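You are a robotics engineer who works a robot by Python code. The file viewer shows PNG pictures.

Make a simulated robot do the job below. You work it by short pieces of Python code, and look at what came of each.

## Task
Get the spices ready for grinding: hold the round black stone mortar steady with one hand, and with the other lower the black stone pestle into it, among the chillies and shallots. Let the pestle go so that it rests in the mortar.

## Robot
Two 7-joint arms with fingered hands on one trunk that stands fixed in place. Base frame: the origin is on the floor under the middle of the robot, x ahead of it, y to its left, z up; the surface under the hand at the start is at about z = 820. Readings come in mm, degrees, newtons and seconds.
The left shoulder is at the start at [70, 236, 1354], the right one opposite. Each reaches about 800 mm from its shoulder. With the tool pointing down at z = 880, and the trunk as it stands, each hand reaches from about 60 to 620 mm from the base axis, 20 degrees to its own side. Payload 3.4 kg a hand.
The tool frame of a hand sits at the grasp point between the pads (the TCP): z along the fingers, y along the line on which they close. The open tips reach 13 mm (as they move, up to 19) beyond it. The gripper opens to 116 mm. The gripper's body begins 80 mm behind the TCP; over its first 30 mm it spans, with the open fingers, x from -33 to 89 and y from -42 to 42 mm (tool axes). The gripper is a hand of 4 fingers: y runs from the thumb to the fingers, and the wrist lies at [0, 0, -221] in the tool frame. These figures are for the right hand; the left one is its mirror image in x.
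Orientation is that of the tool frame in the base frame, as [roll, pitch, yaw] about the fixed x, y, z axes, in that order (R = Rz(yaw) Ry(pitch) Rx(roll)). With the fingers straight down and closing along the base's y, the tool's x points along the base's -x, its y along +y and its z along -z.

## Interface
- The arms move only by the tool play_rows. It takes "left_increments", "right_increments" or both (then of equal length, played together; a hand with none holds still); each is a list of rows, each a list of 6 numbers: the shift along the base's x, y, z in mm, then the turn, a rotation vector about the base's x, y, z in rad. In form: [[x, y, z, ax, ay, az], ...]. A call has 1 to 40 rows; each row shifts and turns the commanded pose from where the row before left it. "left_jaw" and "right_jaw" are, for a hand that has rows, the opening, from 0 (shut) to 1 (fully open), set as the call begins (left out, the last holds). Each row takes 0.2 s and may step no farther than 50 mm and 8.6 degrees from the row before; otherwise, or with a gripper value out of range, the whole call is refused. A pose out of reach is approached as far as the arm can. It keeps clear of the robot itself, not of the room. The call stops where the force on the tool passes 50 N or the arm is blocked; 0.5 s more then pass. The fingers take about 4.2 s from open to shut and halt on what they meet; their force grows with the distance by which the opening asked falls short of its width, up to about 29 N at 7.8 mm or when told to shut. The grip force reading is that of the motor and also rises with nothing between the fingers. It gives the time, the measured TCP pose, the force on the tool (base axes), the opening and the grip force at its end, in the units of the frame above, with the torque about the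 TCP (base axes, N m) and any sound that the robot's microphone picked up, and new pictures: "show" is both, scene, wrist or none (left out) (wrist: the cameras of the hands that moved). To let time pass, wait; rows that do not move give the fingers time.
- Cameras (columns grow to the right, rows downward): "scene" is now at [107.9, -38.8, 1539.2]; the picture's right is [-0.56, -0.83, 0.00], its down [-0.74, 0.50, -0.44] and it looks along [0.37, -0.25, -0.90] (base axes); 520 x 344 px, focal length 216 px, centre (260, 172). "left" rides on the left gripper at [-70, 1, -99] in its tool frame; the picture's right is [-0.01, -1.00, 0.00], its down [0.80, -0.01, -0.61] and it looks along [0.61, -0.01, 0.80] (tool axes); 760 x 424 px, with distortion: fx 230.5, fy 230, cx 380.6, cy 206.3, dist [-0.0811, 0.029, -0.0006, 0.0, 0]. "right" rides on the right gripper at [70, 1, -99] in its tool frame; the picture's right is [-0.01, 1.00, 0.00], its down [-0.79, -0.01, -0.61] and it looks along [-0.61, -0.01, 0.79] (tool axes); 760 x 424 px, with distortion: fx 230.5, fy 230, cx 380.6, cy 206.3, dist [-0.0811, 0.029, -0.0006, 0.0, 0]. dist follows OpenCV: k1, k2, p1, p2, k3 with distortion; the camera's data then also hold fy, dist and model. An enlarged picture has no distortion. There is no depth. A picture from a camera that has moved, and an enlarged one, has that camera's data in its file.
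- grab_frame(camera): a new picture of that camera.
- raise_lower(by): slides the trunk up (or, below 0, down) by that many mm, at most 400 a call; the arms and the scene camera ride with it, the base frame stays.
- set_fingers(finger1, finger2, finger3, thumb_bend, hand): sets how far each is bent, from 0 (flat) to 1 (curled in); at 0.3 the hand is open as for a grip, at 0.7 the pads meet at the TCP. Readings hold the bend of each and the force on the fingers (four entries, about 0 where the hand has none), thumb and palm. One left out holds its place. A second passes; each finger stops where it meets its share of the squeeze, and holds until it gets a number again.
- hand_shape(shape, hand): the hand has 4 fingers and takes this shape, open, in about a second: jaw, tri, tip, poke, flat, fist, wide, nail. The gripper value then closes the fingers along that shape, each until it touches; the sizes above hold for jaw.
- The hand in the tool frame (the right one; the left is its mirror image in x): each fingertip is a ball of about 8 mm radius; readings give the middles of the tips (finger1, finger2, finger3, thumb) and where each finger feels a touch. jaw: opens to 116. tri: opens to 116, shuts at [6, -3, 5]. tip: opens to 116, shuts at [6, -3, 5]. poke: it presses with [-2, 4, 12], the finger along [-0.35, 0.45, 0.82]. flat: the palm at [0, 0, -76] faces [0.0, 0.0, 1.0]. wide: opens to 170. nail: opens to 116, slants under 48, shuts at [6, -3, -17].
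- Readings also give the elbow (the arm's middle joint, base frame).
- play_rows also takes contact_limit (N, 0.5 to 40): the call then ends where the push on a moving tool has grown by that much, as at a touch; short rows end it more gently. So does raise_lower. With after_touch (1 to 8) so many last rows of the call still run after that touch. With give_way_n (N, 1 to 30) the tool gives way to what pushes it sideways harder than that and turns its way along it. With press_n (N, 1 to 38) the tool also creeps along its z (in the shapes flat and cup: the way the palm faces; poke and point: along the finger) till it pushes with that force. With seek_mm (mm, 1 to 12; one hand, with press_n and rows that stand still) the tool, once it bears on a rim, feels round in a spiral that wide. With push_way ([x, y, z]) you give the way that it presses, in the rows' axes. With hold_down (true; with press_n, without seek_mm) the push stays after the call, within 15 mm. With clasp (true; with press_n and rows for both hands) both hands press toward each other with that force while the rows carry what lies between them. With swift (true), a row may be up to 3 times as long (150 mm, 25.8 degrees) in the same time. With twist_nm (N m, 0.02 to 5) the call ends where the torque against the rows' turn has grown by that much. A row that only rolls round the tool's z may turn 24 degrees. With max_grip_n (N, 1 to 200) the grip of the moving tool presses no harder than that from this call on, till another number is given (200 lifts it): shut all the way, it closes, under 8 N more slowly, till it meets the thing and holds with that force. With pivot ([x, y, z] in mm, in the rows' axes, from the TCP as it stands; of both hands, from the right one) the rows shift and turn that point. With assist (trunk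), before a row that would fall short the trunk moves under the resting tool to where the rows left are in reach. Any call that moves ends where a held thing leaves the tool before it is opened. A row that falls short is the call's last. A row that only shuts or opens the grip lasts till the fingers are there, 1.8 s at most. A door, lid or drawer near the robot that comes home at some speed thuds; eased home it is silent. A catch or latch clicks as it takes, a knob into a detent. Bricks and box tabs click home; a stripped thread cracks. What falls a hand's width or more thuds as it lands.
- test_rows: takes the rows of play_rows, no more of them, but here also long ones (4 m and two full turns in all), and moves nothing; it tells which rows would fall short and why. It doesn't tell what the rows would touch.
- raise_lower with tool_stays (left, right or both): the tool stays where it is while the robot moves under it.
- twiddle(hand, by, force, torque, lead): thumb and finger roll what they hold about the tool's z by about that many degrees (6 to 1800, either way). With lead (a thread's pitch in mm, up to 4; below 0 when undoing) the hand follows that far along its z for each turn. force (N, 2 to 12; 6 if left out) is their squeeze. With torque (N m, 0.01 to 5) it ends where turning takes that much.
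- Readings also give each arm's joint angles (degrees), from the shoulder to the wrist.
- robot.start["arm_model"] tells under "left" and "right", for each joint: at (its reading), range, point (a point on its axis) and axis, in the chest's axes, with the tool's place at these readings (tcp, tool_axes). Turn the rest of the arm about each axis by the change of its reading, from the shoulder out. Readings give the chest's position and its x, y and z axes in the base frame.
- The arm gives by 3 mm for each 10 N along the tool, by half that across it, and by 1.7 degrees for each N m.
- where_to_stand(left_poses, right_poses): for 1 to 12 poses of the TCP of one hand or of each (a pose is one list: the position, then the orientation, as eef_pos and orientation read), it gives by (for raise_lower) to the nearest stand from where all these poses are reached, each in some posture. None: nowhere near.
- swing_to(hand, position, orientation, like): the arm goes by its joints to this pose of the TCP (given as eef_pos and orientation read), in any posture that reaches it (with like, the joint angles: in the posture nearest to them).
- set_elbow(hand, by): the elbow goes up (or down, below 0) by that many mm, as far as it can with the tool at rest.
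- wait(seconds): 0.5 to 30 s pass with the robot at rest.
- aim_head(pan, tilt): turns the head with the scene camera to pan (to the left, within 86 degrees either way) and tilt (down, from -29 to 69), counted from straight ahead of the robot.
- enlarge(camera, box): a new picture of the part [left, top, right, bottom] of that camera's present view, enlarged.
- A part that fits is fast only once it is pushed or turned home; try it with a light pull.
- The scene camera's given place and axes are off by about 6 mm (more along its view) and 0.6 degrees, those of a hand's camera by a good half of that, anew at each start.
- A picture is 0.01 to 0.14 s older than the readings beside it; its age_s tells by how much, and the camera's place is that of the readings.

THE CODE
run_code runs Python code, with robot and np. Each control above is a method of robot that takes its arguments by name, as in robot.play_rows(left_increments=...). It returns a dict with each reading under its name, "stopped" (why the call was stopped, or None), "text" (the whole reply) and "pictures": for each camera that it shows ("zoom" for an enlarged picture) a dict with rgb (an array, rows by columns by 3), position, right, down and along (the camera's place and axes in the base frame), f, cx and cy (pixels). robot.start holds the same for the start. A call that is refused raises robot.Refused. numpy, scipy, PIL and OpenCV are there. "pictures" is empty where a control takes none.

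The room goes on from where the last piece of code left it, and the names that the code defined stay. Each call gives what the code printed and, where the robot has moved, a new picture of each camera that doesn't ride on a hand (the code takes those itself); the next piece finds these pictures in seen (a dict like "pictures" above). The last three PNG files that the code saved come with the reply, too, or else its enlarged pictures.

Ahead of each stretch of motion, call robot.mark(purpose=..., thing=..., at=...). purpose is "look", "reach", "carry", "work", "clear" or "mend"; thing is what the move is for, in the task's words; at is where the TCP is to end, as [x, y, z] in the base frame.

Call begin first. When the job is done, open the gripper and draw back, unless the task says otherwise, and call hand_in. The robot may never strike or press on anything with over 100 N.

Request:
begin()

```text
The code runs in /workdir/runs/start0.
time: 0.0
left_eef_pos: [489.3, -29.8, 1191.2]
left_orientation: [179.9, -0.1, -180.0]
left_ft_force: [-0.9, 0.4, 0.7]
left_torque: [-0.03, -0.01, 0.02]
left_gripper_width: 115.9
left_finger_force: 0.1
left_shape: jaw
left_bend: [0.3, 0.3, 0.3, 0.3]
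left_finger forces: [0.0, 0.0, 0.1, 0.0, 0.0, 0.1]
left_fingertips: [[-19.2, 66.5, 4.9], [19.3, 65.9, 4.1], [19.5, -66.3, 4.3], [-18.7, -65.7, 4.4]]
left_joint angles: [102.4, 6.5, -95.7, 73.4, -77.0, 89.5, -23.8]
left_elbow: [336.6, 238.4, 1409.9]
right_eef_pos: [332.1, -397.1, 1060.9]
right_orientation: [179.9, -0.1, 180.0]
right_ft_force: [0.0, 0.1, 0.8]
right_torque: [0.0, 0.04, -0.01]
right_gripper_width: 116.2
right_finger_force: 0.2
right_shape: jaw
right_bend: [0.3, 0.3, 0.3, 0.3]
right_finger forces: [0.0, 0.0, 0.1, 0.0, 0.0, 0.0]
right_fingertips: [[18.7, 66.0, 4.8], [-18.9, 65.8, 4.0], [-19.6, -65.7, 5.3], [18.4, -66.1, 4.3]]
right_joint angles: [-2.1, 116.4, -25.4, 126.6, -82.4, 53.1, 118.5]
right_elbow: [98.8, -487.2, 1464.5]
trunk travel left (down, up): [-860.0, 80.0]
chest position: [3.2, -2.6, 1354.2]
chest axes: [[1.0, 0.0, -0.0024], [0.0, 1.0, 0.0016], [0.0024, -0.0016, 1.0]]
head pan, tilt: [-33.9, 63.5]
at 0 s; pictures: scene
```

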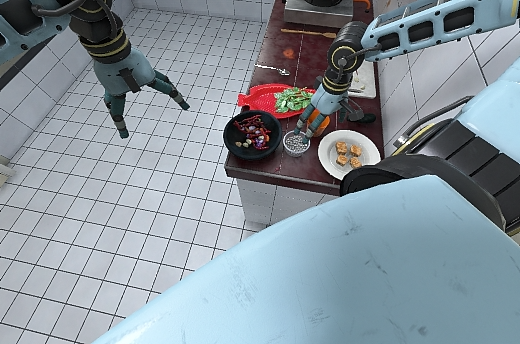

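```python
from PIL import Image
import cv2
def save(p,name,scale=1):
    im=Image.fromarray(np.asarray(p['rgb']).astype(np.uint8))
    if scale!=1: im=im.resize((int(im.width*scale),int(im.height*scale)),Image.LANCZOS)
    im.save(name)
print(robot.start.keys())
z0=robot.enlarge(camera='scene',box=[210,60,400,200])
save(z0['pictures']['zoom'],'z0.png')
print({k:v for k,v in z0['pictures']['zoom'].items() if k!='rgb'}, z0['pictures']['zoom']['rgb'].shape)
r0=robot.grab_frame(camera='right'); l0=robot.grab_frame(camera='left')
save(r0['pictures']['right'],'r0.png',1.5); save(l0['pictures']['left'],'l0.png',1.5)
print({k:v for k,v in r0['pictures']['right'].items() if k!='rgb'})
print(robot.start['arm_model'])
```

```text
dict_keys(['stopped', 'text', 'time', 'left_eef_pos', 'left_orientation', 'left_ft_force', 'left_torque', 'left_gripper_width', 'left_finger_force', 'left_shape', 'left_bend', 'left_finger forces', 'left_fingertips', 'left_joint angles', 'left_elbow', 'right_eef_pos', 'right_orientation', 'right_ft_force', 'right_torque', 'right_gripper_width', 'right_finger_force', 'right_shape', 'right_bend', 'right_finger forces', 'right_fingertips', 'right_joint angles', 'right_elbow', 'trunk travel left (down, up)', 'chest position', 'chest axes', 'head pan, tilt', 'pictures', 'arm_model'])
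{'position': array([ 107.9,  -38.8, 1539.2]), 'right': array([-5.574e-01, -8.302e-01,  1.000e-04]), 'down': array([-0.744 ,  0.4995, -0.4438]), 'along': array([ 0.3684, -0.2474, -0.8961]), 'f': 531.1, 'cx': 149.4, 'cy': 275.2, 'age_s': 0.035} (344, 520, 3)
{'position': array([ 262.4, -395.6, 1159.7]), 'right': array([9.e-03, 1.e+00, 6.e-04]), 'down': array([ 0.7948, -0.0075,  0.6068]), 'along': array([ 0.6068, -0.005 , -0.7948]), 'f': 230.5, 'cx': 380.6, 'cy': 206.3, 'fy': 230.0, 'dist': array([-0.0811,  0.029 , -0.0006,  0.    ,  0.    ]), 'model': 'radial', 'age_s': 0.023}
{'left': {'at': [102.43, 6.5, -95.7, 73.38, -77.0, 89.45, -23.8], 'range': [[-66.0, 170.0], [-23.0, 147.0], [-147.0, 147.0], [2.0, 144.0], [-164.0, 164.0], [-115.0, 115.0], [-172.0, 172.0]], 'point': [[66.7, 171.3, 0.0], [66.7, 238.2, -0.1], [146.3, 247.5, 17.6], [335.7, 240.9, 57.0], [400.4, 163.3, 62.9], [483.7, -25.5, 61.6], [483.9, -25.6, 6.6]], 'axis': [[0.0, -1.0, 0.0016], [-0.2177, 0.0015, 0.976], [-0.9697, -0.1136, -0.2161], [0.2056, 0.0972, -0.9738], [-0.4035, 0.9149, 0.0061], [0.915, 0.4035, 0.0025], [-0.0037, 0.0022, 1.0]], 'slides': [False, False, False, False, False, False, False], 'tcp': [484.5, -26.0, -159.8], 'tool_axes': [[-1.0, 0.0001, -0.0037], [0.0001, 1.0, -0.0022], [0.0037, -0.0022, -1.0]]}, 'right': {'at': [-2.12, 116.35, -25.45, 126.63, -82.42, 53.06, 118.54], 'range': [[-66.0, 170.0], [-23.0, 147.0], [-147.0, 147.0], [2.0, 144.0], [-164.0, 164.0], [-115.0, 115.0], [-172.0, 172.0]], 'point': [[66.7, -167.1, 0.5], [66.7, -234.0, 0.6], [68.0, -307.4, 37.1], [96.4, -484.3, 110.4], [180.3, -471.2, 55.4], [325.7, -392.7, -68.3], [325.9, -392.8, -123.3]], 'axis': [[0.0, -1.0, 0.0016], [-0.9994, 0.0001, 0.0345], [0.0153, -0.8954, 0.4451], [0.4574, 0.4021, 0.7932], [0.7044, 0.3806, -0.5991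], [-0.4778, 0.8785, -0.0036], [0.0038, -0.002, -1.0]], 'slides': [False, False, False, False, False, False, False], 'tcp': [326.6, -393.1, -289.7], 'tool_axes': [[-1.0, -0.0001, -0.0038], [0.0, 1.0, -0.002], [0.0038, -0.002, -1.0]]}}
at 0 s; pictures: z0.png, r0.png, l0.png
```

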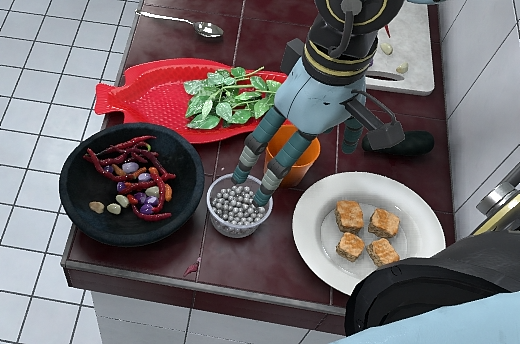

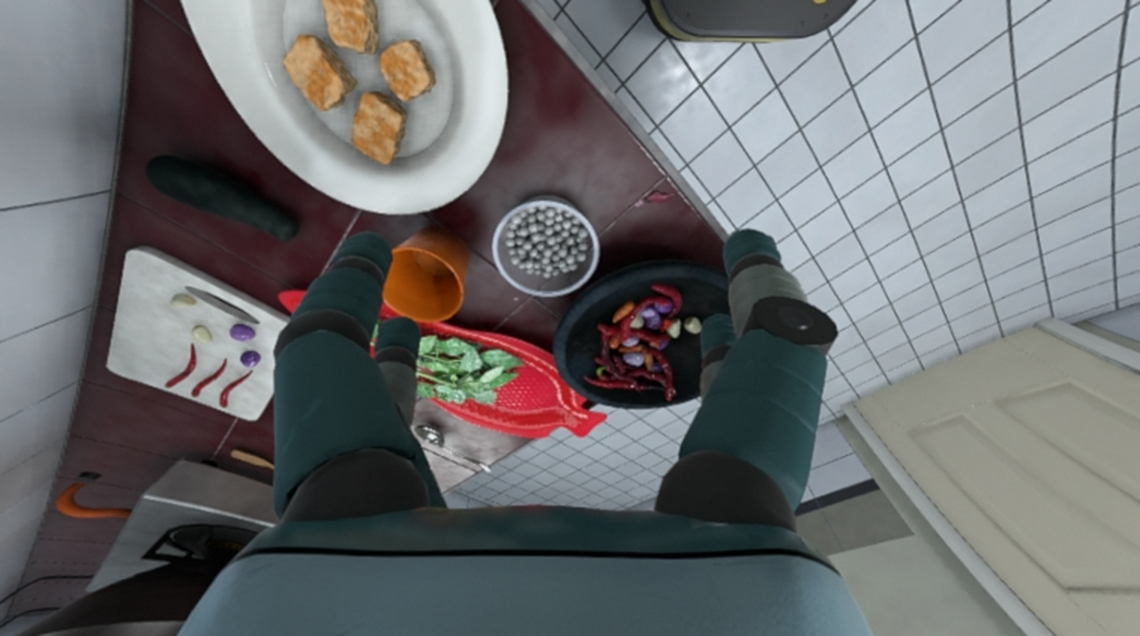

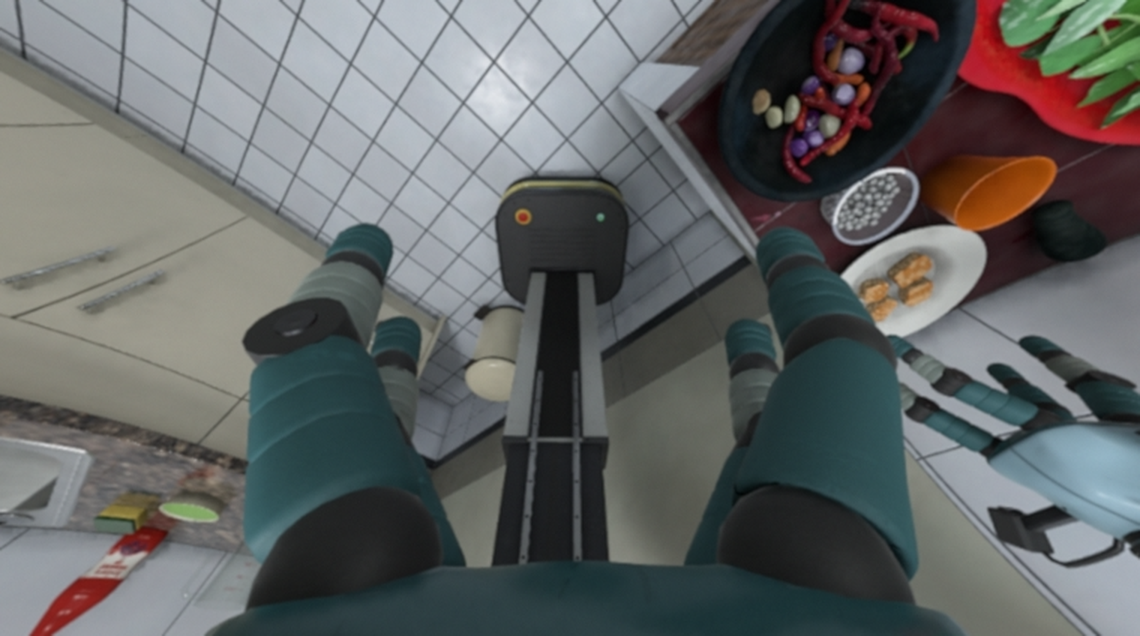

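```python
def cam(p): return {k:v for k,v in p.items() if k!='rgb'}
a=robot.enlarge(camera='right',box=[70,70,230,190])['pictures']['zoom']; save(a,'a.png',1.5)
b=robot.enlarge(camera='scene',box=[330,95,390,140])['pictures']['zoom']; save(b,'b.png',2)
c=robot.enlarge(camera='left',box=[660,110,760,200])['pictures']['zoom']; save(c,'c.png',1.5)
for p in (a,b,c): print(cam(p),p['rgb'].shape)
```

```text
{'position': array([ 262.4, -395.6, 1159.7]), 'right': array([9.e-03, 1.e+00, 6.e-04]), 'down': array([ 0.7948, -0.0075,  0.6068]), 'along': array([ 0.6068, -0.005 , -0.7948]), 'f': 761.1, 'cx': 1174.0, 'cy': 476.7, 'age_s': 0.023} (422, 760, 3)
{'position': array([ 107.9,  -38.8, 1539.2]), 'right': array([-5.574e-01, -8.302e-01,  1.000e-04]), 'down': array([-0.744 ,  0.4995, -0.4438]), 'along': array([ 0.3684, -0.2474, -0.8961]), 'f': 1652.2, 'cx': -504.4, 'cy': 588.6, 'age_s': 0.035} (344, 520, 3)
{'position': array([ 559.6,  -29.8, 1291.5]), 'right': array([ 0.0109, -1.    , -0.0017]), 'down': array([-0.7937, -0.0097,  0.6082]), 'along': array([-0.6082, -0.0053, -0.7938]), 'f': 1017.9, 'cx': -1111.9, 'cy': 447.8, 'age_s': 0.035} (422, 760, 3)
at 0 s; pictures: a.png, b.png, c.png
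```

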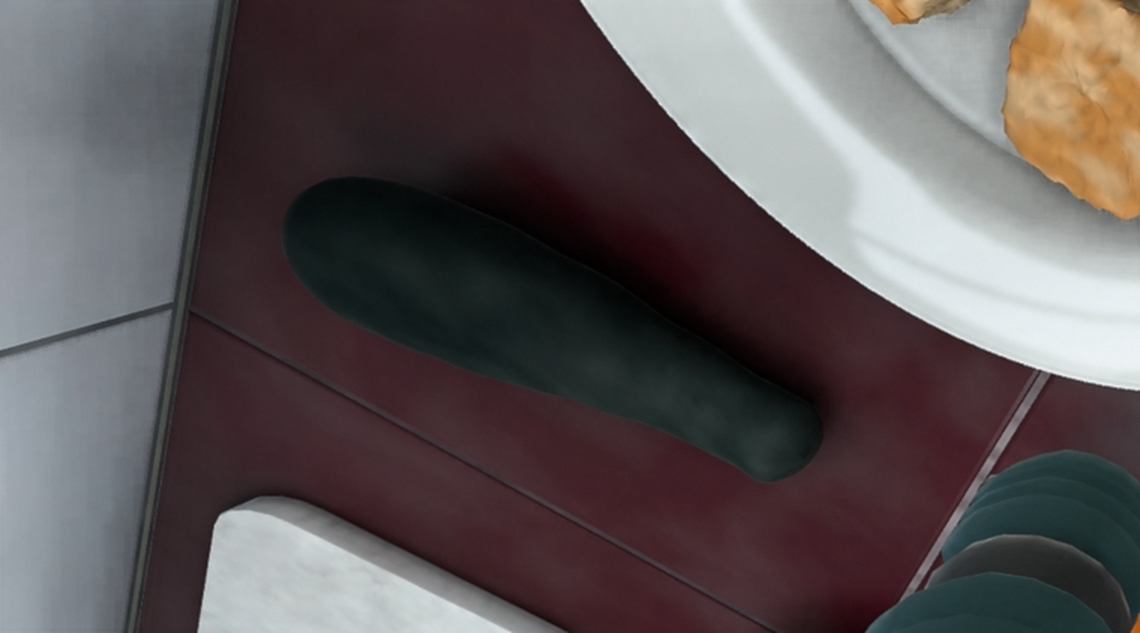

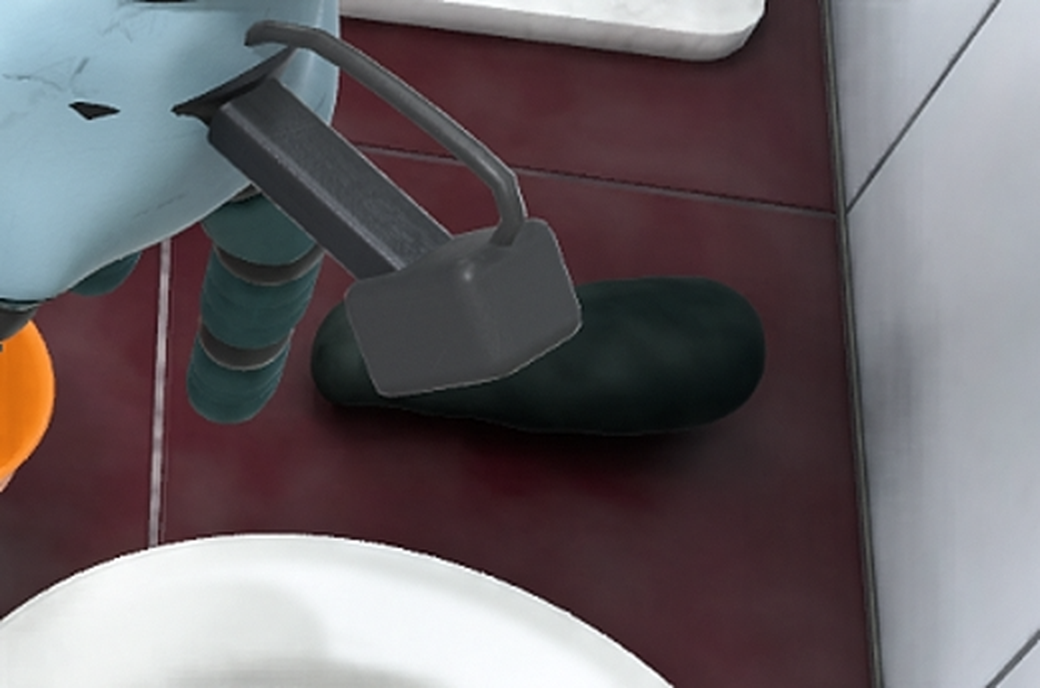

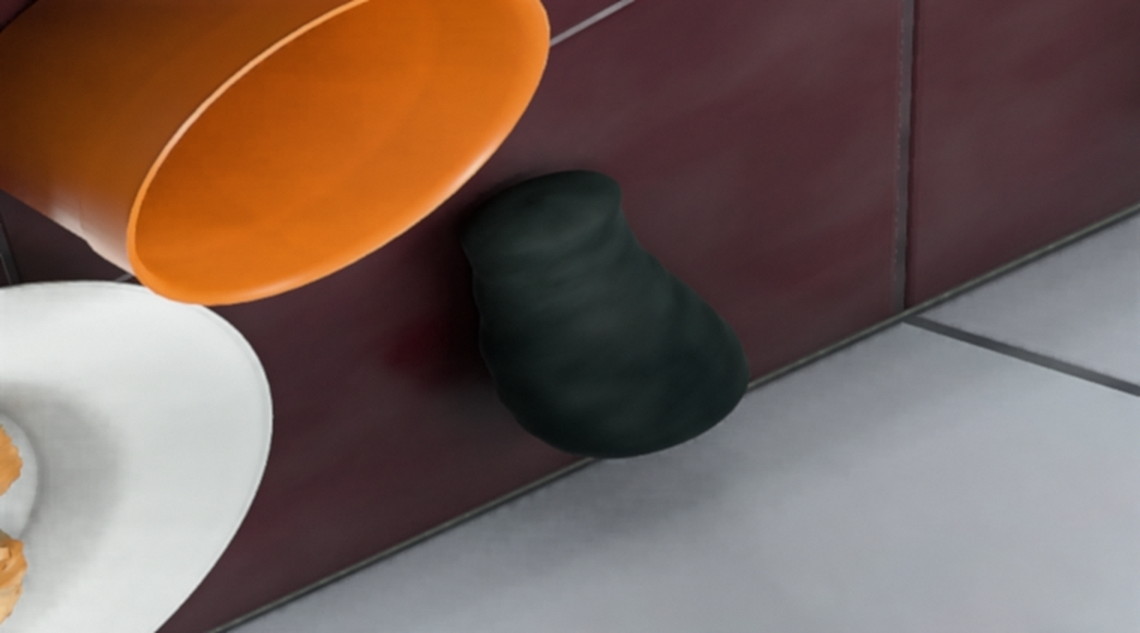

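```python
def ray(p,u,v):
    if 'dist' in p and p.get('dist') is not None:
        K=np.array([[p['f'],0,p['cx']],[0,p.get('fy',p['f']),p['cy']],[0,0,1]])
        x,y=cv2.undistortPointsIter(np.array([[[u,v]]],float),K,np.array(p['dist']),None,None,(3,100,1e-9))[0,0]
    else: x,y=(u-p['cx'])/p['f'],(v-p['cy'])/p['f']
    d=p['right']*x+p['down']*y+p['along']
    return np.array(p['position'],float),d/np.linalg.norm(d)
def onz(p,u,v,z):
    o,d=ray(p,u,v); return o+d*(z-o[2])/d[2]
def tri(*rs):
    A=np.zeros((3,3));B=np.zeros(3)
    for o,d in rs:
        M=np.eye(3)-np.outer(d,d);A+=M;B+=M@o
    X=np.linalg.solve(A,B)
    return X.round(1),[round(float(np.linalg.norm(np.cross(X-o,d))),1) for o,d in rs]
def proj(p,X):
    X=np.atleast_2d(X)-p['position']
    x=X@p['right']/(X@p['along']);y=X@p['down']/(X@p['along'])
    if p.get('dist') is not None:
        k1,k2,p1,p2,k3=p['dist'];r2=x*x+y*y;s=1+k1*r2+k2*r2*r2+k3*r2**3
        x,y=x*s+2*p1*x*y+p2*(r2+2*x*x),y*s+p1*(r2+2*y*y)+2*p2*x*y
    return np.stack([x*p['f']+p['cx'],y*p.get('fy',p['f'])+p['cy']],1)
# tile joint at wall
print('joint',tri(ray(a,190/1.5,310/1.5),ray(b,836/2,215/2),ray(c,897/1.5,312/1.5)))
print('thick',tri(ray(a,285/1.5,222/1.5),ray(b,766/2,350/2)),onz(a,285/1.5,222/1.5,843),onz(b,766/2,350/2,843))
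print('thin',tri(ray(a,805/1.5,465/1.5),ray(b,311/2,355/2)),onz(a,805/1.5,465/1.5,838),onz(b,311/2,355/2,838))
ms=robot.enlarge(camera='scene',box=[212,100,302,170])['pictures']['zoom']; save(ms,'ms.png',2)
mr=robot.enlarge(camera='right',box=[350,160,510,290])['pictures']['zoom']; save(mr,'mr.png',1.5)
ml=robot.enlarge(camera='left',box=[430,0,680,160])['pictures']['zoom']; save(ml,'ml.png',1.5)
```

```text
joint (array([ 363.1, -834.4,  836. ]), [1.8, 7.2, 6.2])
thick (array([ 321.6, -714.9,  894.9]), [4.5, 4.5]) [ 337.83218823 -783.26425398  843.        ] [ 334.30576543 -764.61912569  843.        ]
thin (array([ 335.6, -531.6,  999.1]), [7.2, 7.2]) [ 409.7606609  -686.98616496  838.        ] [ 403.23074959 -666.49068779  838.        ]
at 0 s; pictures: ms.png, mr.png, ml.png
```

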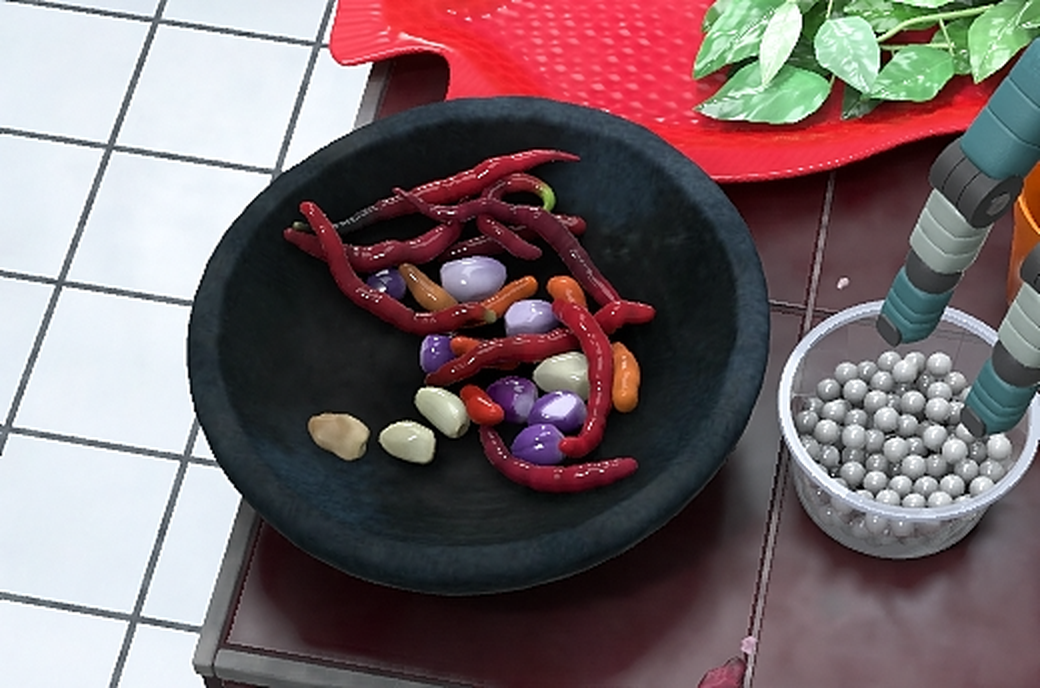

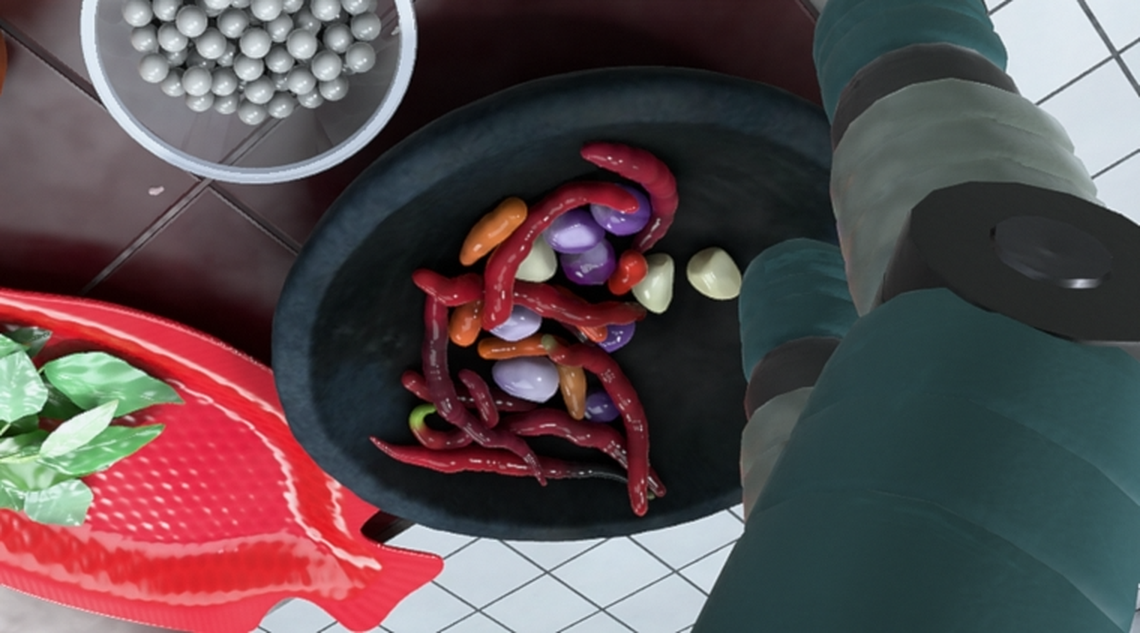

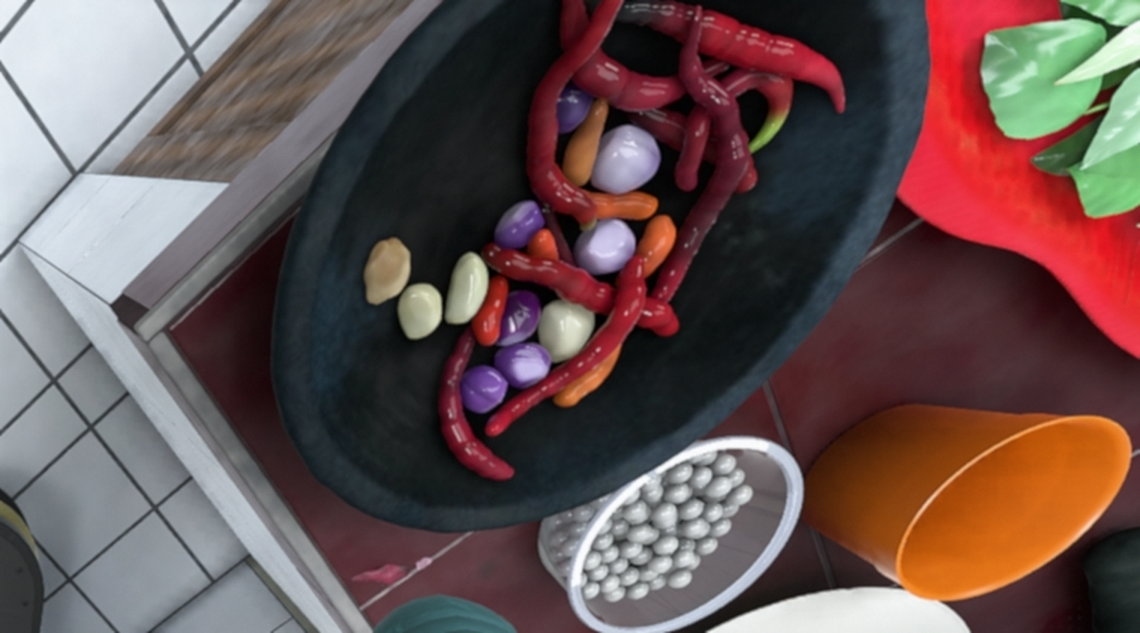

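```python
from scipy.optimize import least_squares
from scipy.spatial.transform import Rotation as Rot
obs=[ # (name, on counter, [(pic,camid,u,v,scale)])
('joint',1,[(a,1,190,310,1.5),(b,0,836,215,2),(c,2,897,312,1.5)]),
('speck',1,[(ms,0,843,283,2),(mr,1,155,190,1.5)]),
('pink',1,[(ms,0,748,646,2),(ml,2,423,563,1.5)]),
('tip',0,[(ms,0,578,158,2),(mr,1,371,439,1.5),(ml,2,840,111,1.5)]),
('garlic',0,[(ms,0,407,441,2),(mr,1,713,273,1.5),(ml,2,420,311,1.5)]),
('chiliend',0,[(ms,0,636,465,2),(mr,1,583,152,1.5),(ml,2,513,473,1.5)]),
('shallot',0,[(ms,0,473,277,2),(mr,1,526,378,1.5),(ml,2,626,158,1.5)]),
('shallot2',0,[(ms,0,558,412,2),(mr,1,575,231,1.5),(ml,2,522,365,1.5)]),
('corner',1,[(ms,0,226,641,2),(ml,2,170,328,1.5)]),
('nut',0,[(ms,0,338,436,2),(ml,2,387,270,1.5)]),
('chili3',0,[(ms,0,563,446,2),(mr,1,636,205,1.5),(ml,2,490,432,1.5)]),
]
def adj(p,q):
    R=Rot.from_rotvec(q[3:]).as_matrix(); p=dict(p)
    p['position']=np.array(p['position'])+q[:3]
    for k in('right','down','along'): p[k]=R@np.array(p[k])
    return p
def res(x):
    Q=x[:18].reshape(3,6); zc=x[18]; P=x[19:].reshape(-1,3); r=[]
    for (n,oc,L),X in zip(obs,P):
        for p,i,u,v,s in L:
            o,d=ray(adj(p,Q[i]),u/s,v/s); w=(X-o)/np.linalg.norm(X-o)
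            r+=list((w-d)/0.0015)
        if oc: r.append((X[2]-zc)/1)
    r+=list(Q[0,:3]/5)+list(Q[0,3:]/0.008)
    for i in(1,2): r+=list(Q[i,:3]/2.5)+list(Q[i,3:]/0.005)
    r.append((zc-820)/8)
    return np.array(r)
P0=[tri(*[ray(p,u/s,v/s) for p,i,u,v,s in L]) for n,oc,L in obs]
for o,p in zip(obs,P0): print(o[0],p)
sol=least_squares(res,np.r_[np.zeros(18),820,np.ravel([p[0] for p in P0])],x_scale='jac')
Q=sol.x[:18].reshape(3,6);print(Q.round(4),sol.x[18],sol.cost)
for o,p in zip(obs,sol.x[19:].reshape(-1,3)): print(o[0],p.round(1))
```

```text
joint (array([ 363.1, -834.4,  836. ]), [1.8, 7.2, 6.2])
speck (array([ 517.9, -467.4,  794.9]), [4.1, 4.1])
pink (array([ 380.8, -316.5,  833.2]), [6.2, 6.2])
tip (array([ 577.7, -376.8,  879.4]), [9.4, 5.4, 4.7])
garlic (array([ 511. , -254.2,  861.5]), [9.8, 6.1, 6.0])
chiliend (array([ 446.6, -313.3,  879. ]), [9.6, 5.5, 5.6])
shallot (array([ 563.6, -316.7,  861.2]), [9.1, 5.2, 4.9])
shallot2 (array([ 489.5, -307.5,  863.9]), [8.9, 5.4, 5.0])
corner (array([ 493.8, -154.4,  828. ]), [5.5, 5.5])
nut (array([ 521.9, -226.1,  874.9]), [6.4, 6.4])
chili3 (array([ 465.7, -294. ,  881.5]), [9.0, 5.7, 5.3])
[[-5.7870e-01 -5.5310e+00  2.1889e+00 -5.4000e-03 -2.1000e-03 -2.0000e-03]
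 [-1.9489e+00  1.4272e+00  1.6395e+00 -3.0000e-04  1.6000e-03  2.3000e-03]
 [ 2.0935e+00 -4.4400e-02 -2.3623e+00  3.6000e-03 -5.2000e-03  6.0000e-04]] 821.7985824367591 6.991270354917652
joint [ 366.  -857.3  821.8]
speck [ 501.9 -462.2  821.8]
pink [ 383.8 -326.2  822. ]
tip [ 580.6 -379.6  877.8]
garlic [ 512.4 -256.6  860.9]
chiliend [ 448.4 -315.7  877.8]
shallot [ 565.8 -318.8  860.3]
shallot2 [ 491.5 -309.8  862.7]
corner [ 498.6 -159.7  821.6]
nut [ 527.3 -233.9  866.2]
chili3 [ 467.3 -296.3  880.3]
at 0 s; pictures: none, as the robot has not moved
```

```python
A=adj(a,Q[1]);B=adj(b,Q[0]);C=adj(c,Q[2]);MS=adj(ms,Q[0]);MR=adj(mr,Q[1]);ML=adj(ml,Q[2])
rim=[(MS,2,[(188,345),(215,247),(280,175),(370,122),(500,96),(620,118),(720,187),(770,310),(745,430),(660,528),(560,582),(450,595),(330,567),(245,497),(200,415)]),
(MR,1.5,[(272,350),(300,248),(380,158),(500,92),(650,66),(800,96),(300,445),(380,508),(470,534),(570,541),(680,525)]),
(ML,1.5,[(272,350),(295,220),(350,110),(430,15),(300,460),(380,520),(460,532),(600,498),(700,442),(780,368),(860,265),(905,175),(930,60)])]
# torus silhouette: distance ray to the circle = minor radius
th=np.linspace(0,2*np.pi,1441)
def rres(x):
    Cc=np.stack([x[0]+x[3]*np.cos(th),x[1]+x[3]*np.sin(th),x[2]+0*th],1); r=[]
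    for p,s,L in rim:
        for u,v in L:
            X=onz(p,u/s,v/s,x[2]); r.append(np.hypot(*(X[:2]-x[:2]))-x[3])
    return r
s=least_squares(rres,[520,-300,890,115]);print(s.x,np.round(s.fun,1))
def ortho(p,z,x0=200,x1=750,y0=-900,y1=-100,k=1.4):
    xs=np.arange(x1,x0,-1/k); ys=np.arange(y1,y0,-1/k)
    X,Y=np.meshgrid(xs,ys,indexing='ij'); P=np.stack([X.ravel(),Y.ravel(),0*X.ravel()+z],1)
    uv=proj(p,P).reshape(len(xs),len(ys),2).astype(np.float32)
    im=cv2.remap(np.asarray(p['rgb']).astype(np.uint8),uv[...,0],uv[...,1],cv2.INTER_CUBIC)
    im=(255*(im/255)**0.7).astype(np.uint8)
    for x in range(int(np.ceil(x0/50))*50,x1,50):
        r=int((x1-x)*k); cv2.line(im,(0,r),(im.shape[1],r),(255,255,0),1) if x%100==0 else None; cv2.putText(im,str(x),(2,r-2),0,0.4,(0,255,255))
    for y in range(int(np.ceil(y0/50))*50,y1,50):
        r=int((y1-y)*k); cv2.line(im,(r,0),(r,im.shape[0]),(255,255,0),1) if y%100==0 else None; cv2.putText(im,str(y),(r+2,12),0,0.4,(0,255,255))
    return im
R0=adj(r0['pictures']['right'],Q[1]);Z0=adj(z0['pictures']['zoom'],Q[0])
Image.fromarray(ortho(R0,840)).save('o1.png');Image.fromarray(ortho(Z0,822)).save('o2.png')
Image.fromarray(ortho(A,840,280,480,-880,-600,4)).save('o3.png')
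```

```text
[ 531.99367416 -302.05526045  878.18097892  114.67241848] [-2.4 -3.2 -4.7 -3.   0.8  2.6  1.4 -3.4 -4.7 -2.5  2.4  4.4  5.   0.9
 -1.8 -0.6 -1.9 -2.2 -1.3 -0.6 -0.2  2.5  1.6 -1.4 -1.7  0.1  2.9  2.4
  1.  -1.7  2.8 -1.3 -3.4 -2.9  0.8  1.6  3.7  4.4  3.6]
at 0 s; pictures: o1.png, o2.png, o3.png
```

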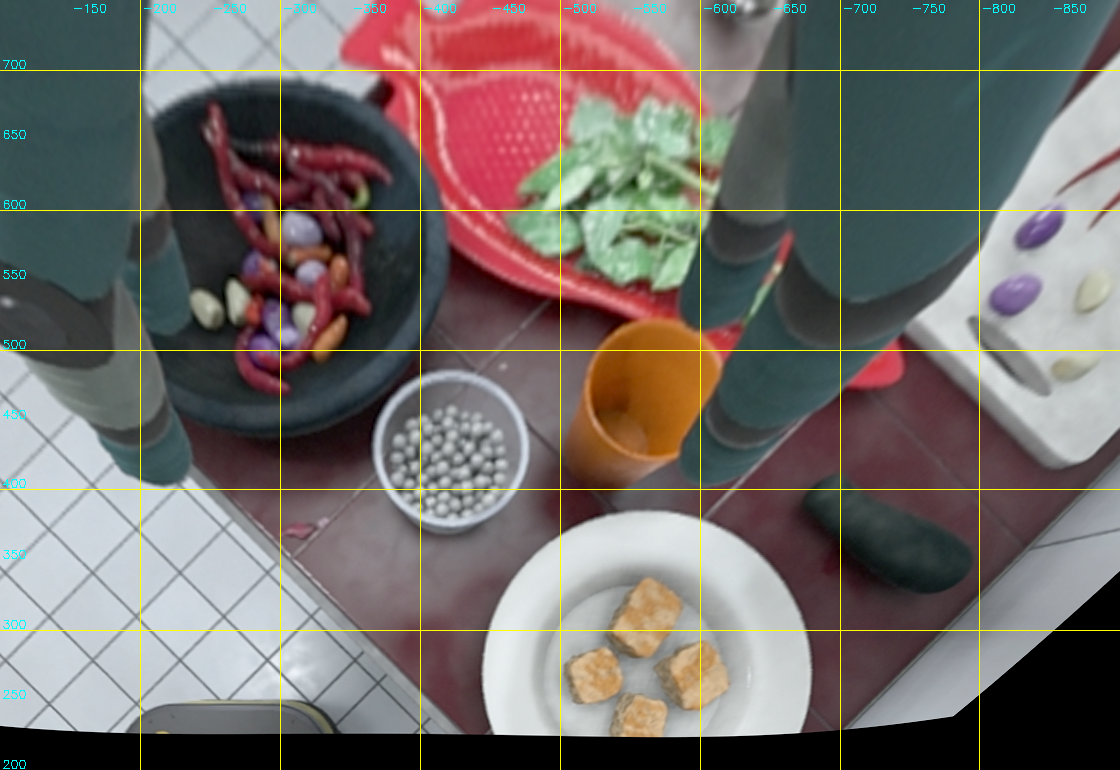

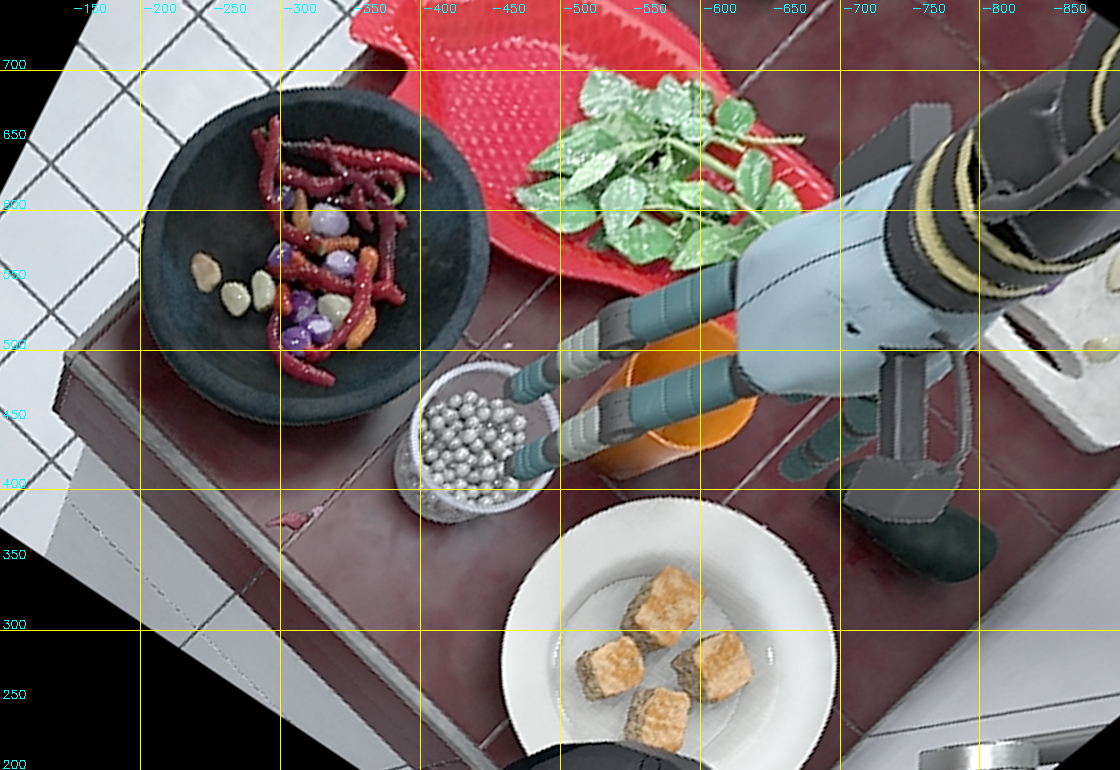

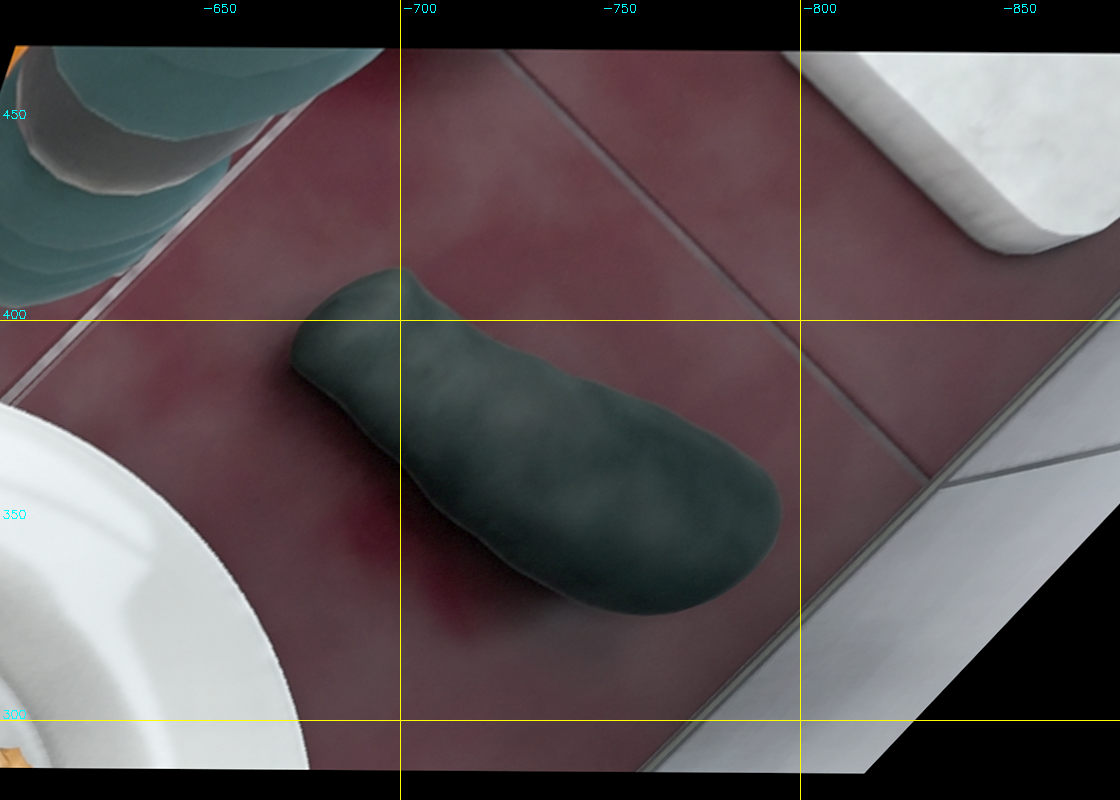

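```python
W=[onz(A,u/1.5,v/1.5,822) for u,v in[(228,0),(183,310),(136,630)]]+[onz(B,u/2,v/2,822) for u,v in[(827,0),(875,686)]]+[onz(C,u/1.5,v/1.5,822) for u,v in[(1138,208),(220,631)]]+[onz(Z0,455,235,822),onz(Z0,437,10,822)]
W=np.array(W);print(W.round(0))
m=W[:,:2].mean(0);u,s_,vt=np.linalg.svd(W[:,:2]-m);nw=vt[1]*np.sign(vt[1][0]);dw=m@nw;print(nw,dw,((W[:,:2]-m)@nw).round(1))
wall=lambda P:np.asarray(P)[...,:2]@nw-dw
print('elbow',wall(robot.start['right_elbow']))
# pestle as chain of spheres
sil=[(A,1.5,[(283,232),(295,200),(345,177),(420,189),(520,230),(620,285),(700,338),(770,380),(812,402),(824,435),(805,468),(768,482),(720,457),(650,424),(560,396),(450,363),(360,326),(305,283)]),
(B,2,[(311,355),(322,320),(335,403),(400,410),(470,420),(540,432),(620,435),(700,425),(750,395),(766,350),(750,300),(700,278),(620,280)]),
(C,1.5,[(461,238),(490,197),(580,170),(618,188),(640,245),(700,296),(748,370),(715,427),(620,458),(540,438),(495,385),(476,300)])]
ts=np.linspace(0,1,41)
def pm(x):
    P=x[:3]+np.outer(ts,x[3:6]-x[:3]); r=np.interp(ts,np.linspace(0,1,5),x[6:11]); return P,r
def pres(x):
    P,r=pm(x);o_=[]
    for j,(p,s,L) in enumerate(sil):
        off=np.r_[x[11+2*(j-1):13+2*(j-1)],0] if j else np.zeros(3)
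        for u,v in L:
            o,d=ray(p,u/s,v/s); o_.append(np.min(np.linalg.norm(np.cross(P+off-o,d),axis=1)-r))
    o_.append(2*(np.min(P[:,2]-r)-822)); o_+=list(x[11:]/4)
    return o_
s=least_squares(pres,[350,-762,844,393,-693,838,22,22,20,16,14,0,0,0,0]);print(s.x.round(1),np.round(s.fun,1))
P,r=pm(s.x)
g=np.mgrid[310:420:1.5,-800:-660:1.5,820:875:1.5].reshape(3,-1).T
ins=np.zeros(len(g),bool)
for p_,r_ in zip(P,r): ins|=np.linalg.norm(g-p_,axis=1)<r_
print('com',g[ins].mean(0),'mass',ins.sum()*1.5**3*2.7e-6,'dir',np.degrees(np.arctan2(*(P[0]-P[-1])[1::-1])))
def rres2(x):
    Cc=np.stack([x[0]+x[3]*np.cos(th),x[1]+x[3]*np.sin(th),x[2]+0*th],1); r=[]
    for p,s,L in rim:
        for u,v in L:
            o,d=ray(p,u/s,v/s); r.append(np.min(np.linalg.norm(np.cross(Cc-o,d),axis=1))-x[4])
    return r
s2=least_squares(rres2,[532,-302,878,100,12]);print(s2.x.round(1),np.round(s2.fun,1))
cup=[(ML,1.5,[(897,560),(925,495),(1000,437),(1080,415),(1130,450),(1095,520),(1020,577),(940,599)]),(R0,1.5,[(464,290),(445,262),(415,250),(450,316),(420,321),(390,305)]),(Z0,1,[(320,148),(308,165),(290,168),(268,152),(285,125)])]
def cres(x):
    return [np.hypot(*(onz(p,u/s,v/s,x[2])[:2]-x[:2]))-x[3] for p,s,L in cup for u,v in L]
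print('cup',least_squares(cres,[430,-530,920,38]).x)
Image.fromarray(np.hstack([ortho(p,868,400,660,-430,-170,2.6) for p in (MS,ML)])).save('o1.png')
w=robot.enlarge(camera='scene',box=[320,0,520,200])['pictures']['zoom']; save(w,'w.png',2)
```

```text
[[  289.  -782.   822.]
 [  366.  -859.   822.]
 [  477.  -970.   822.]
 [  425.  -920.   822.]
 [  248.  -741.   822.]
 [  401.  -896.   822.]
 [  238.  -736.   822.]
 [  195.  -688.   822.]
 [  578. -1068.   822.]]
[0.70343994 0.7107547 ] -353.53117784459437 [ 0.9  0.5 -0.2 -1.1  1.  -1.6 -2.4  1.5  1.4]
elbow 76.75135424549097
[ 3.459e+02 -7.563e+02  8.450e+02  3.972e+02 -6.938e+02  8.363e+02
  2.030e+01  2.060e+01  1.800e+01  1.370e+01  1.430e+01  6.000e-01
 -1.800e+00  1.800e+00 -2.400e+00] [-0.1  0.2  0.1 -1.3 -0.1  0.4  0.7 -0.9 -0.1 -0.7 -0.1  1.9 -0.5 -1.2
 -1.9 -0.3  0.6 -0.3 -0.6  0.9 -0.3  0.3  0.9  0.9  0.1 -1.2  0.1  0.1
  0.8  0.4 -0.5 -0.2 -1.2  1.   0.5 -0.7 -0.1  0.9 -0.1  0.4 -0.5  0.6
  1.5 -0.   0.1 -0.4  0.4 -0.6]
com [ 364.87219716 -733.16440601  841.76185222] mass 0.2808199125 dir -129.3447653435783
[ 532.  -301.7  876.5  105.     8.5] [-1.4 -2.2 -3.6 -2.4  0.4  2.3  2.2 -1.7 -3.8 -2.6  1.2  2.7  3.7  0.8
 -1.2  1.  -1.2 -2.4 -2.1 -1.4 -0.1  3.3  1.  -1.9 -2.5 -1.7  2.6  1.8
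  0.7 -1.5  3.3 -0.1 -2.  -1.8  0.7  1.1  2.5  3.2  3.1]
cup [ 437.81463458 -539.14766392  893.59988168   42.28564253]
at 0 s; pictures: o1.png, w.png
```

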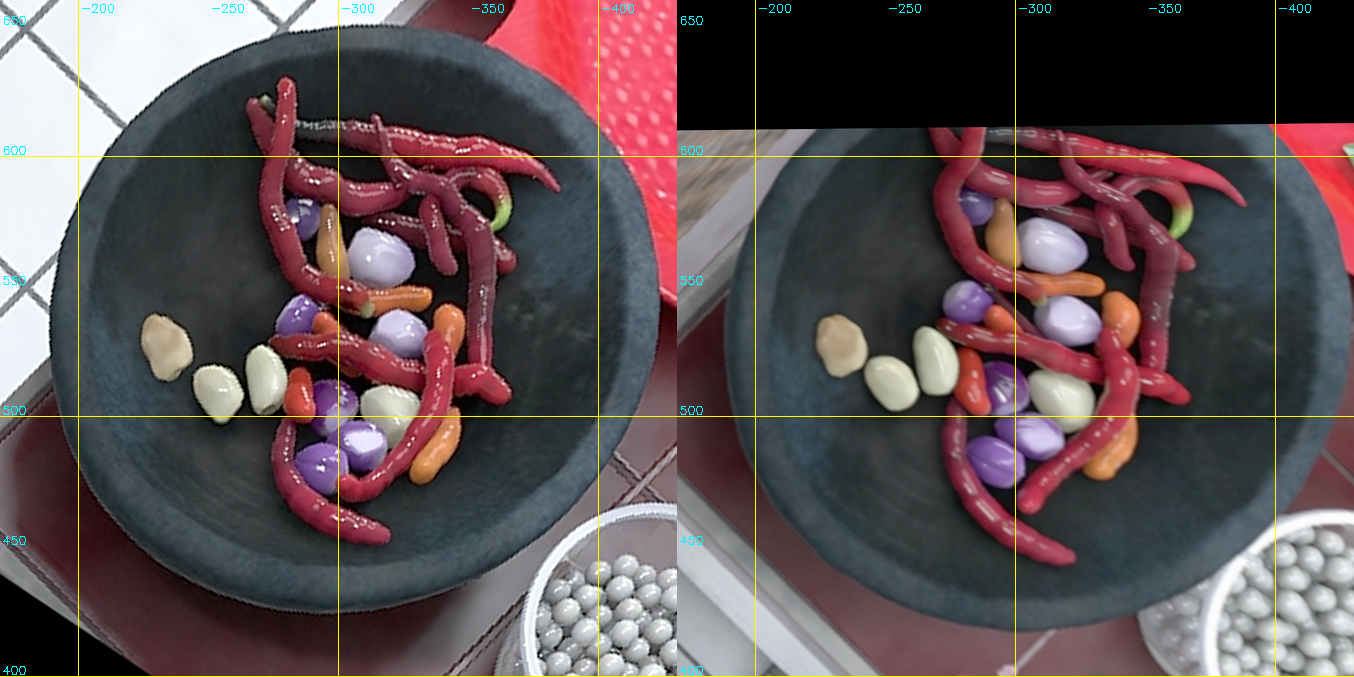

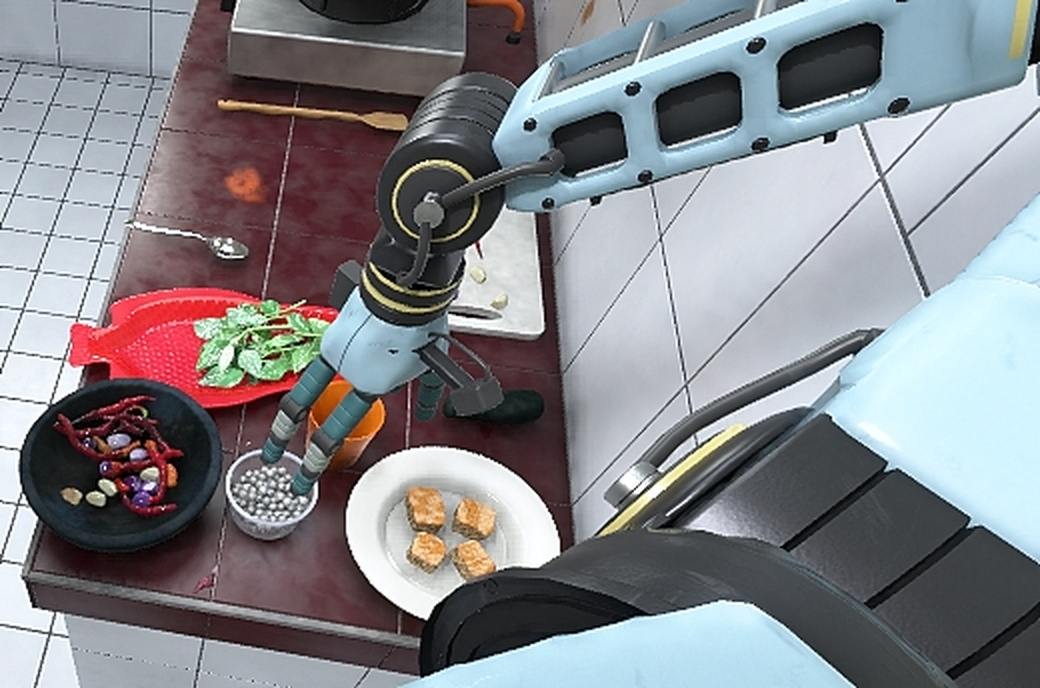

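```python
Zv=np.array([0,0,1.])
def uv_(deg): return np.array([np.cos(np.radians(deg)),np.sin(np.radians(deg)),0])
def Rr(edeg,t,roll=0):
    e=uv_(edeg);t=np.radians(t);x=np.cos(t)*e+np.sin(t)*Zv;z=np.sin(t)*e-np.cos(t)*Zv
    return Rot.from_rotvec(e*np.radians(roll))*Rot.from_matrix(np.c_[x,np.cross(z,x),z])
def Rl(phi,t):
    u=uv_(phi);t=np.radians(t);z=-u*np.sin(t)-Zv*np.cos(t);y=u*np.cos(t)-Zv*np.sin(t)
    return Rot.from_matrix(np.c_[np.cross(y,z),y,z])
pose=lambda p,R:[float(v) for v in list(p)+list(R.as_euler('xyz',degrees=True))]
MC=np.array([532,-302,0.])
gR=np.array([366,-732,846.]);RgR=Rr(230.7,19)
gL=MC+uv_(130)*100+Zv*874;RgL=Rl(130,40)
pR=np.array([520,-302,895.]);RpR=Rr(-10,12)
print(robot.where_to_stand(left_poses=[pose(gL,RgL)],right_poses=[pose(gR,RgR),pose(pR,RpR)])['text'])
robot.mark(purpose='look',thing='pestle',at=robot.start['right_eef_pos'])
h=robot.aim_head(pan=-50,tilt=36);print(h['text'])
save(h['pictures']['scene'],'s.png',2)
```

```text
by: None
time: 1.3
left_eef_pos: [489.1, -29.9, 1191.0]
left_orientation: [179.9, -0.1, -180.0]
left_ft_force: [-0.3, 0.6, 0.0]
left_torque: [0.02, 0.0, -0.02]
left_gripper_width: 115.9
left_finger_force: 0.0
left_shape: jaw
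left_bend: [0.3, 0.3, 0.3, 0.3]
left_finger forces: [0.0, 0.1, 0.0, 0.0, 0.1, 0.0]
left_fingertips: [[-19.2, 66.5, 4.9], [19.3, 65.9, 4.1], [19.5, -66.3, 4.3], [-18.7, -65.7, 4.4]]
left_joint angles: [102.4, 6.4, -95.7, 73.3, -77.0, 89.5, -23.8]
left_elbow: [338.2, 238.2, 1409.2]
right_eef_pos: [331.7, -396.9, 1061.0]
right_orientation: [179.9, -0.1, 180.0]
right_ft_force: [0.0, 0.7, 0.6]
right_torque: [0.01, -0.02, 0.0]
right_gripper_width: 116.2
right_finger_force: 0.1
right_shape: jaw
right_bend: [0.3, 0.3, 0.3, 0.3]
right_finger forces: [0.0, 0.1, 0.1, 0.1, 0.1, 0.0]
right_fingertips: [[18.7, 66.0, 4.8], [-18.9, 65.8, 4.0], [-19.6, -65.7, 5.3], [18.4, -66.1, 4.3]]
right_joint angles: [-2.0, 116.4, -25.5, 126.6, -82.3, 53.1, 118.4]
right_elbow: [98.8, -487.2, 1464.5]
trunk travel left (down, up): [-860.0, 80.0]
chest position: [3.2, -2.6, 1354.2]
chest axes: [[1.0, 0.0, -0.0025], [0.0, 1.0, 0.0016], [0.0025, -0.0016, 1.0]]
head pan, tilt: [-50.1, 36.1]
at 1 s; pictures: scene, s.png
```

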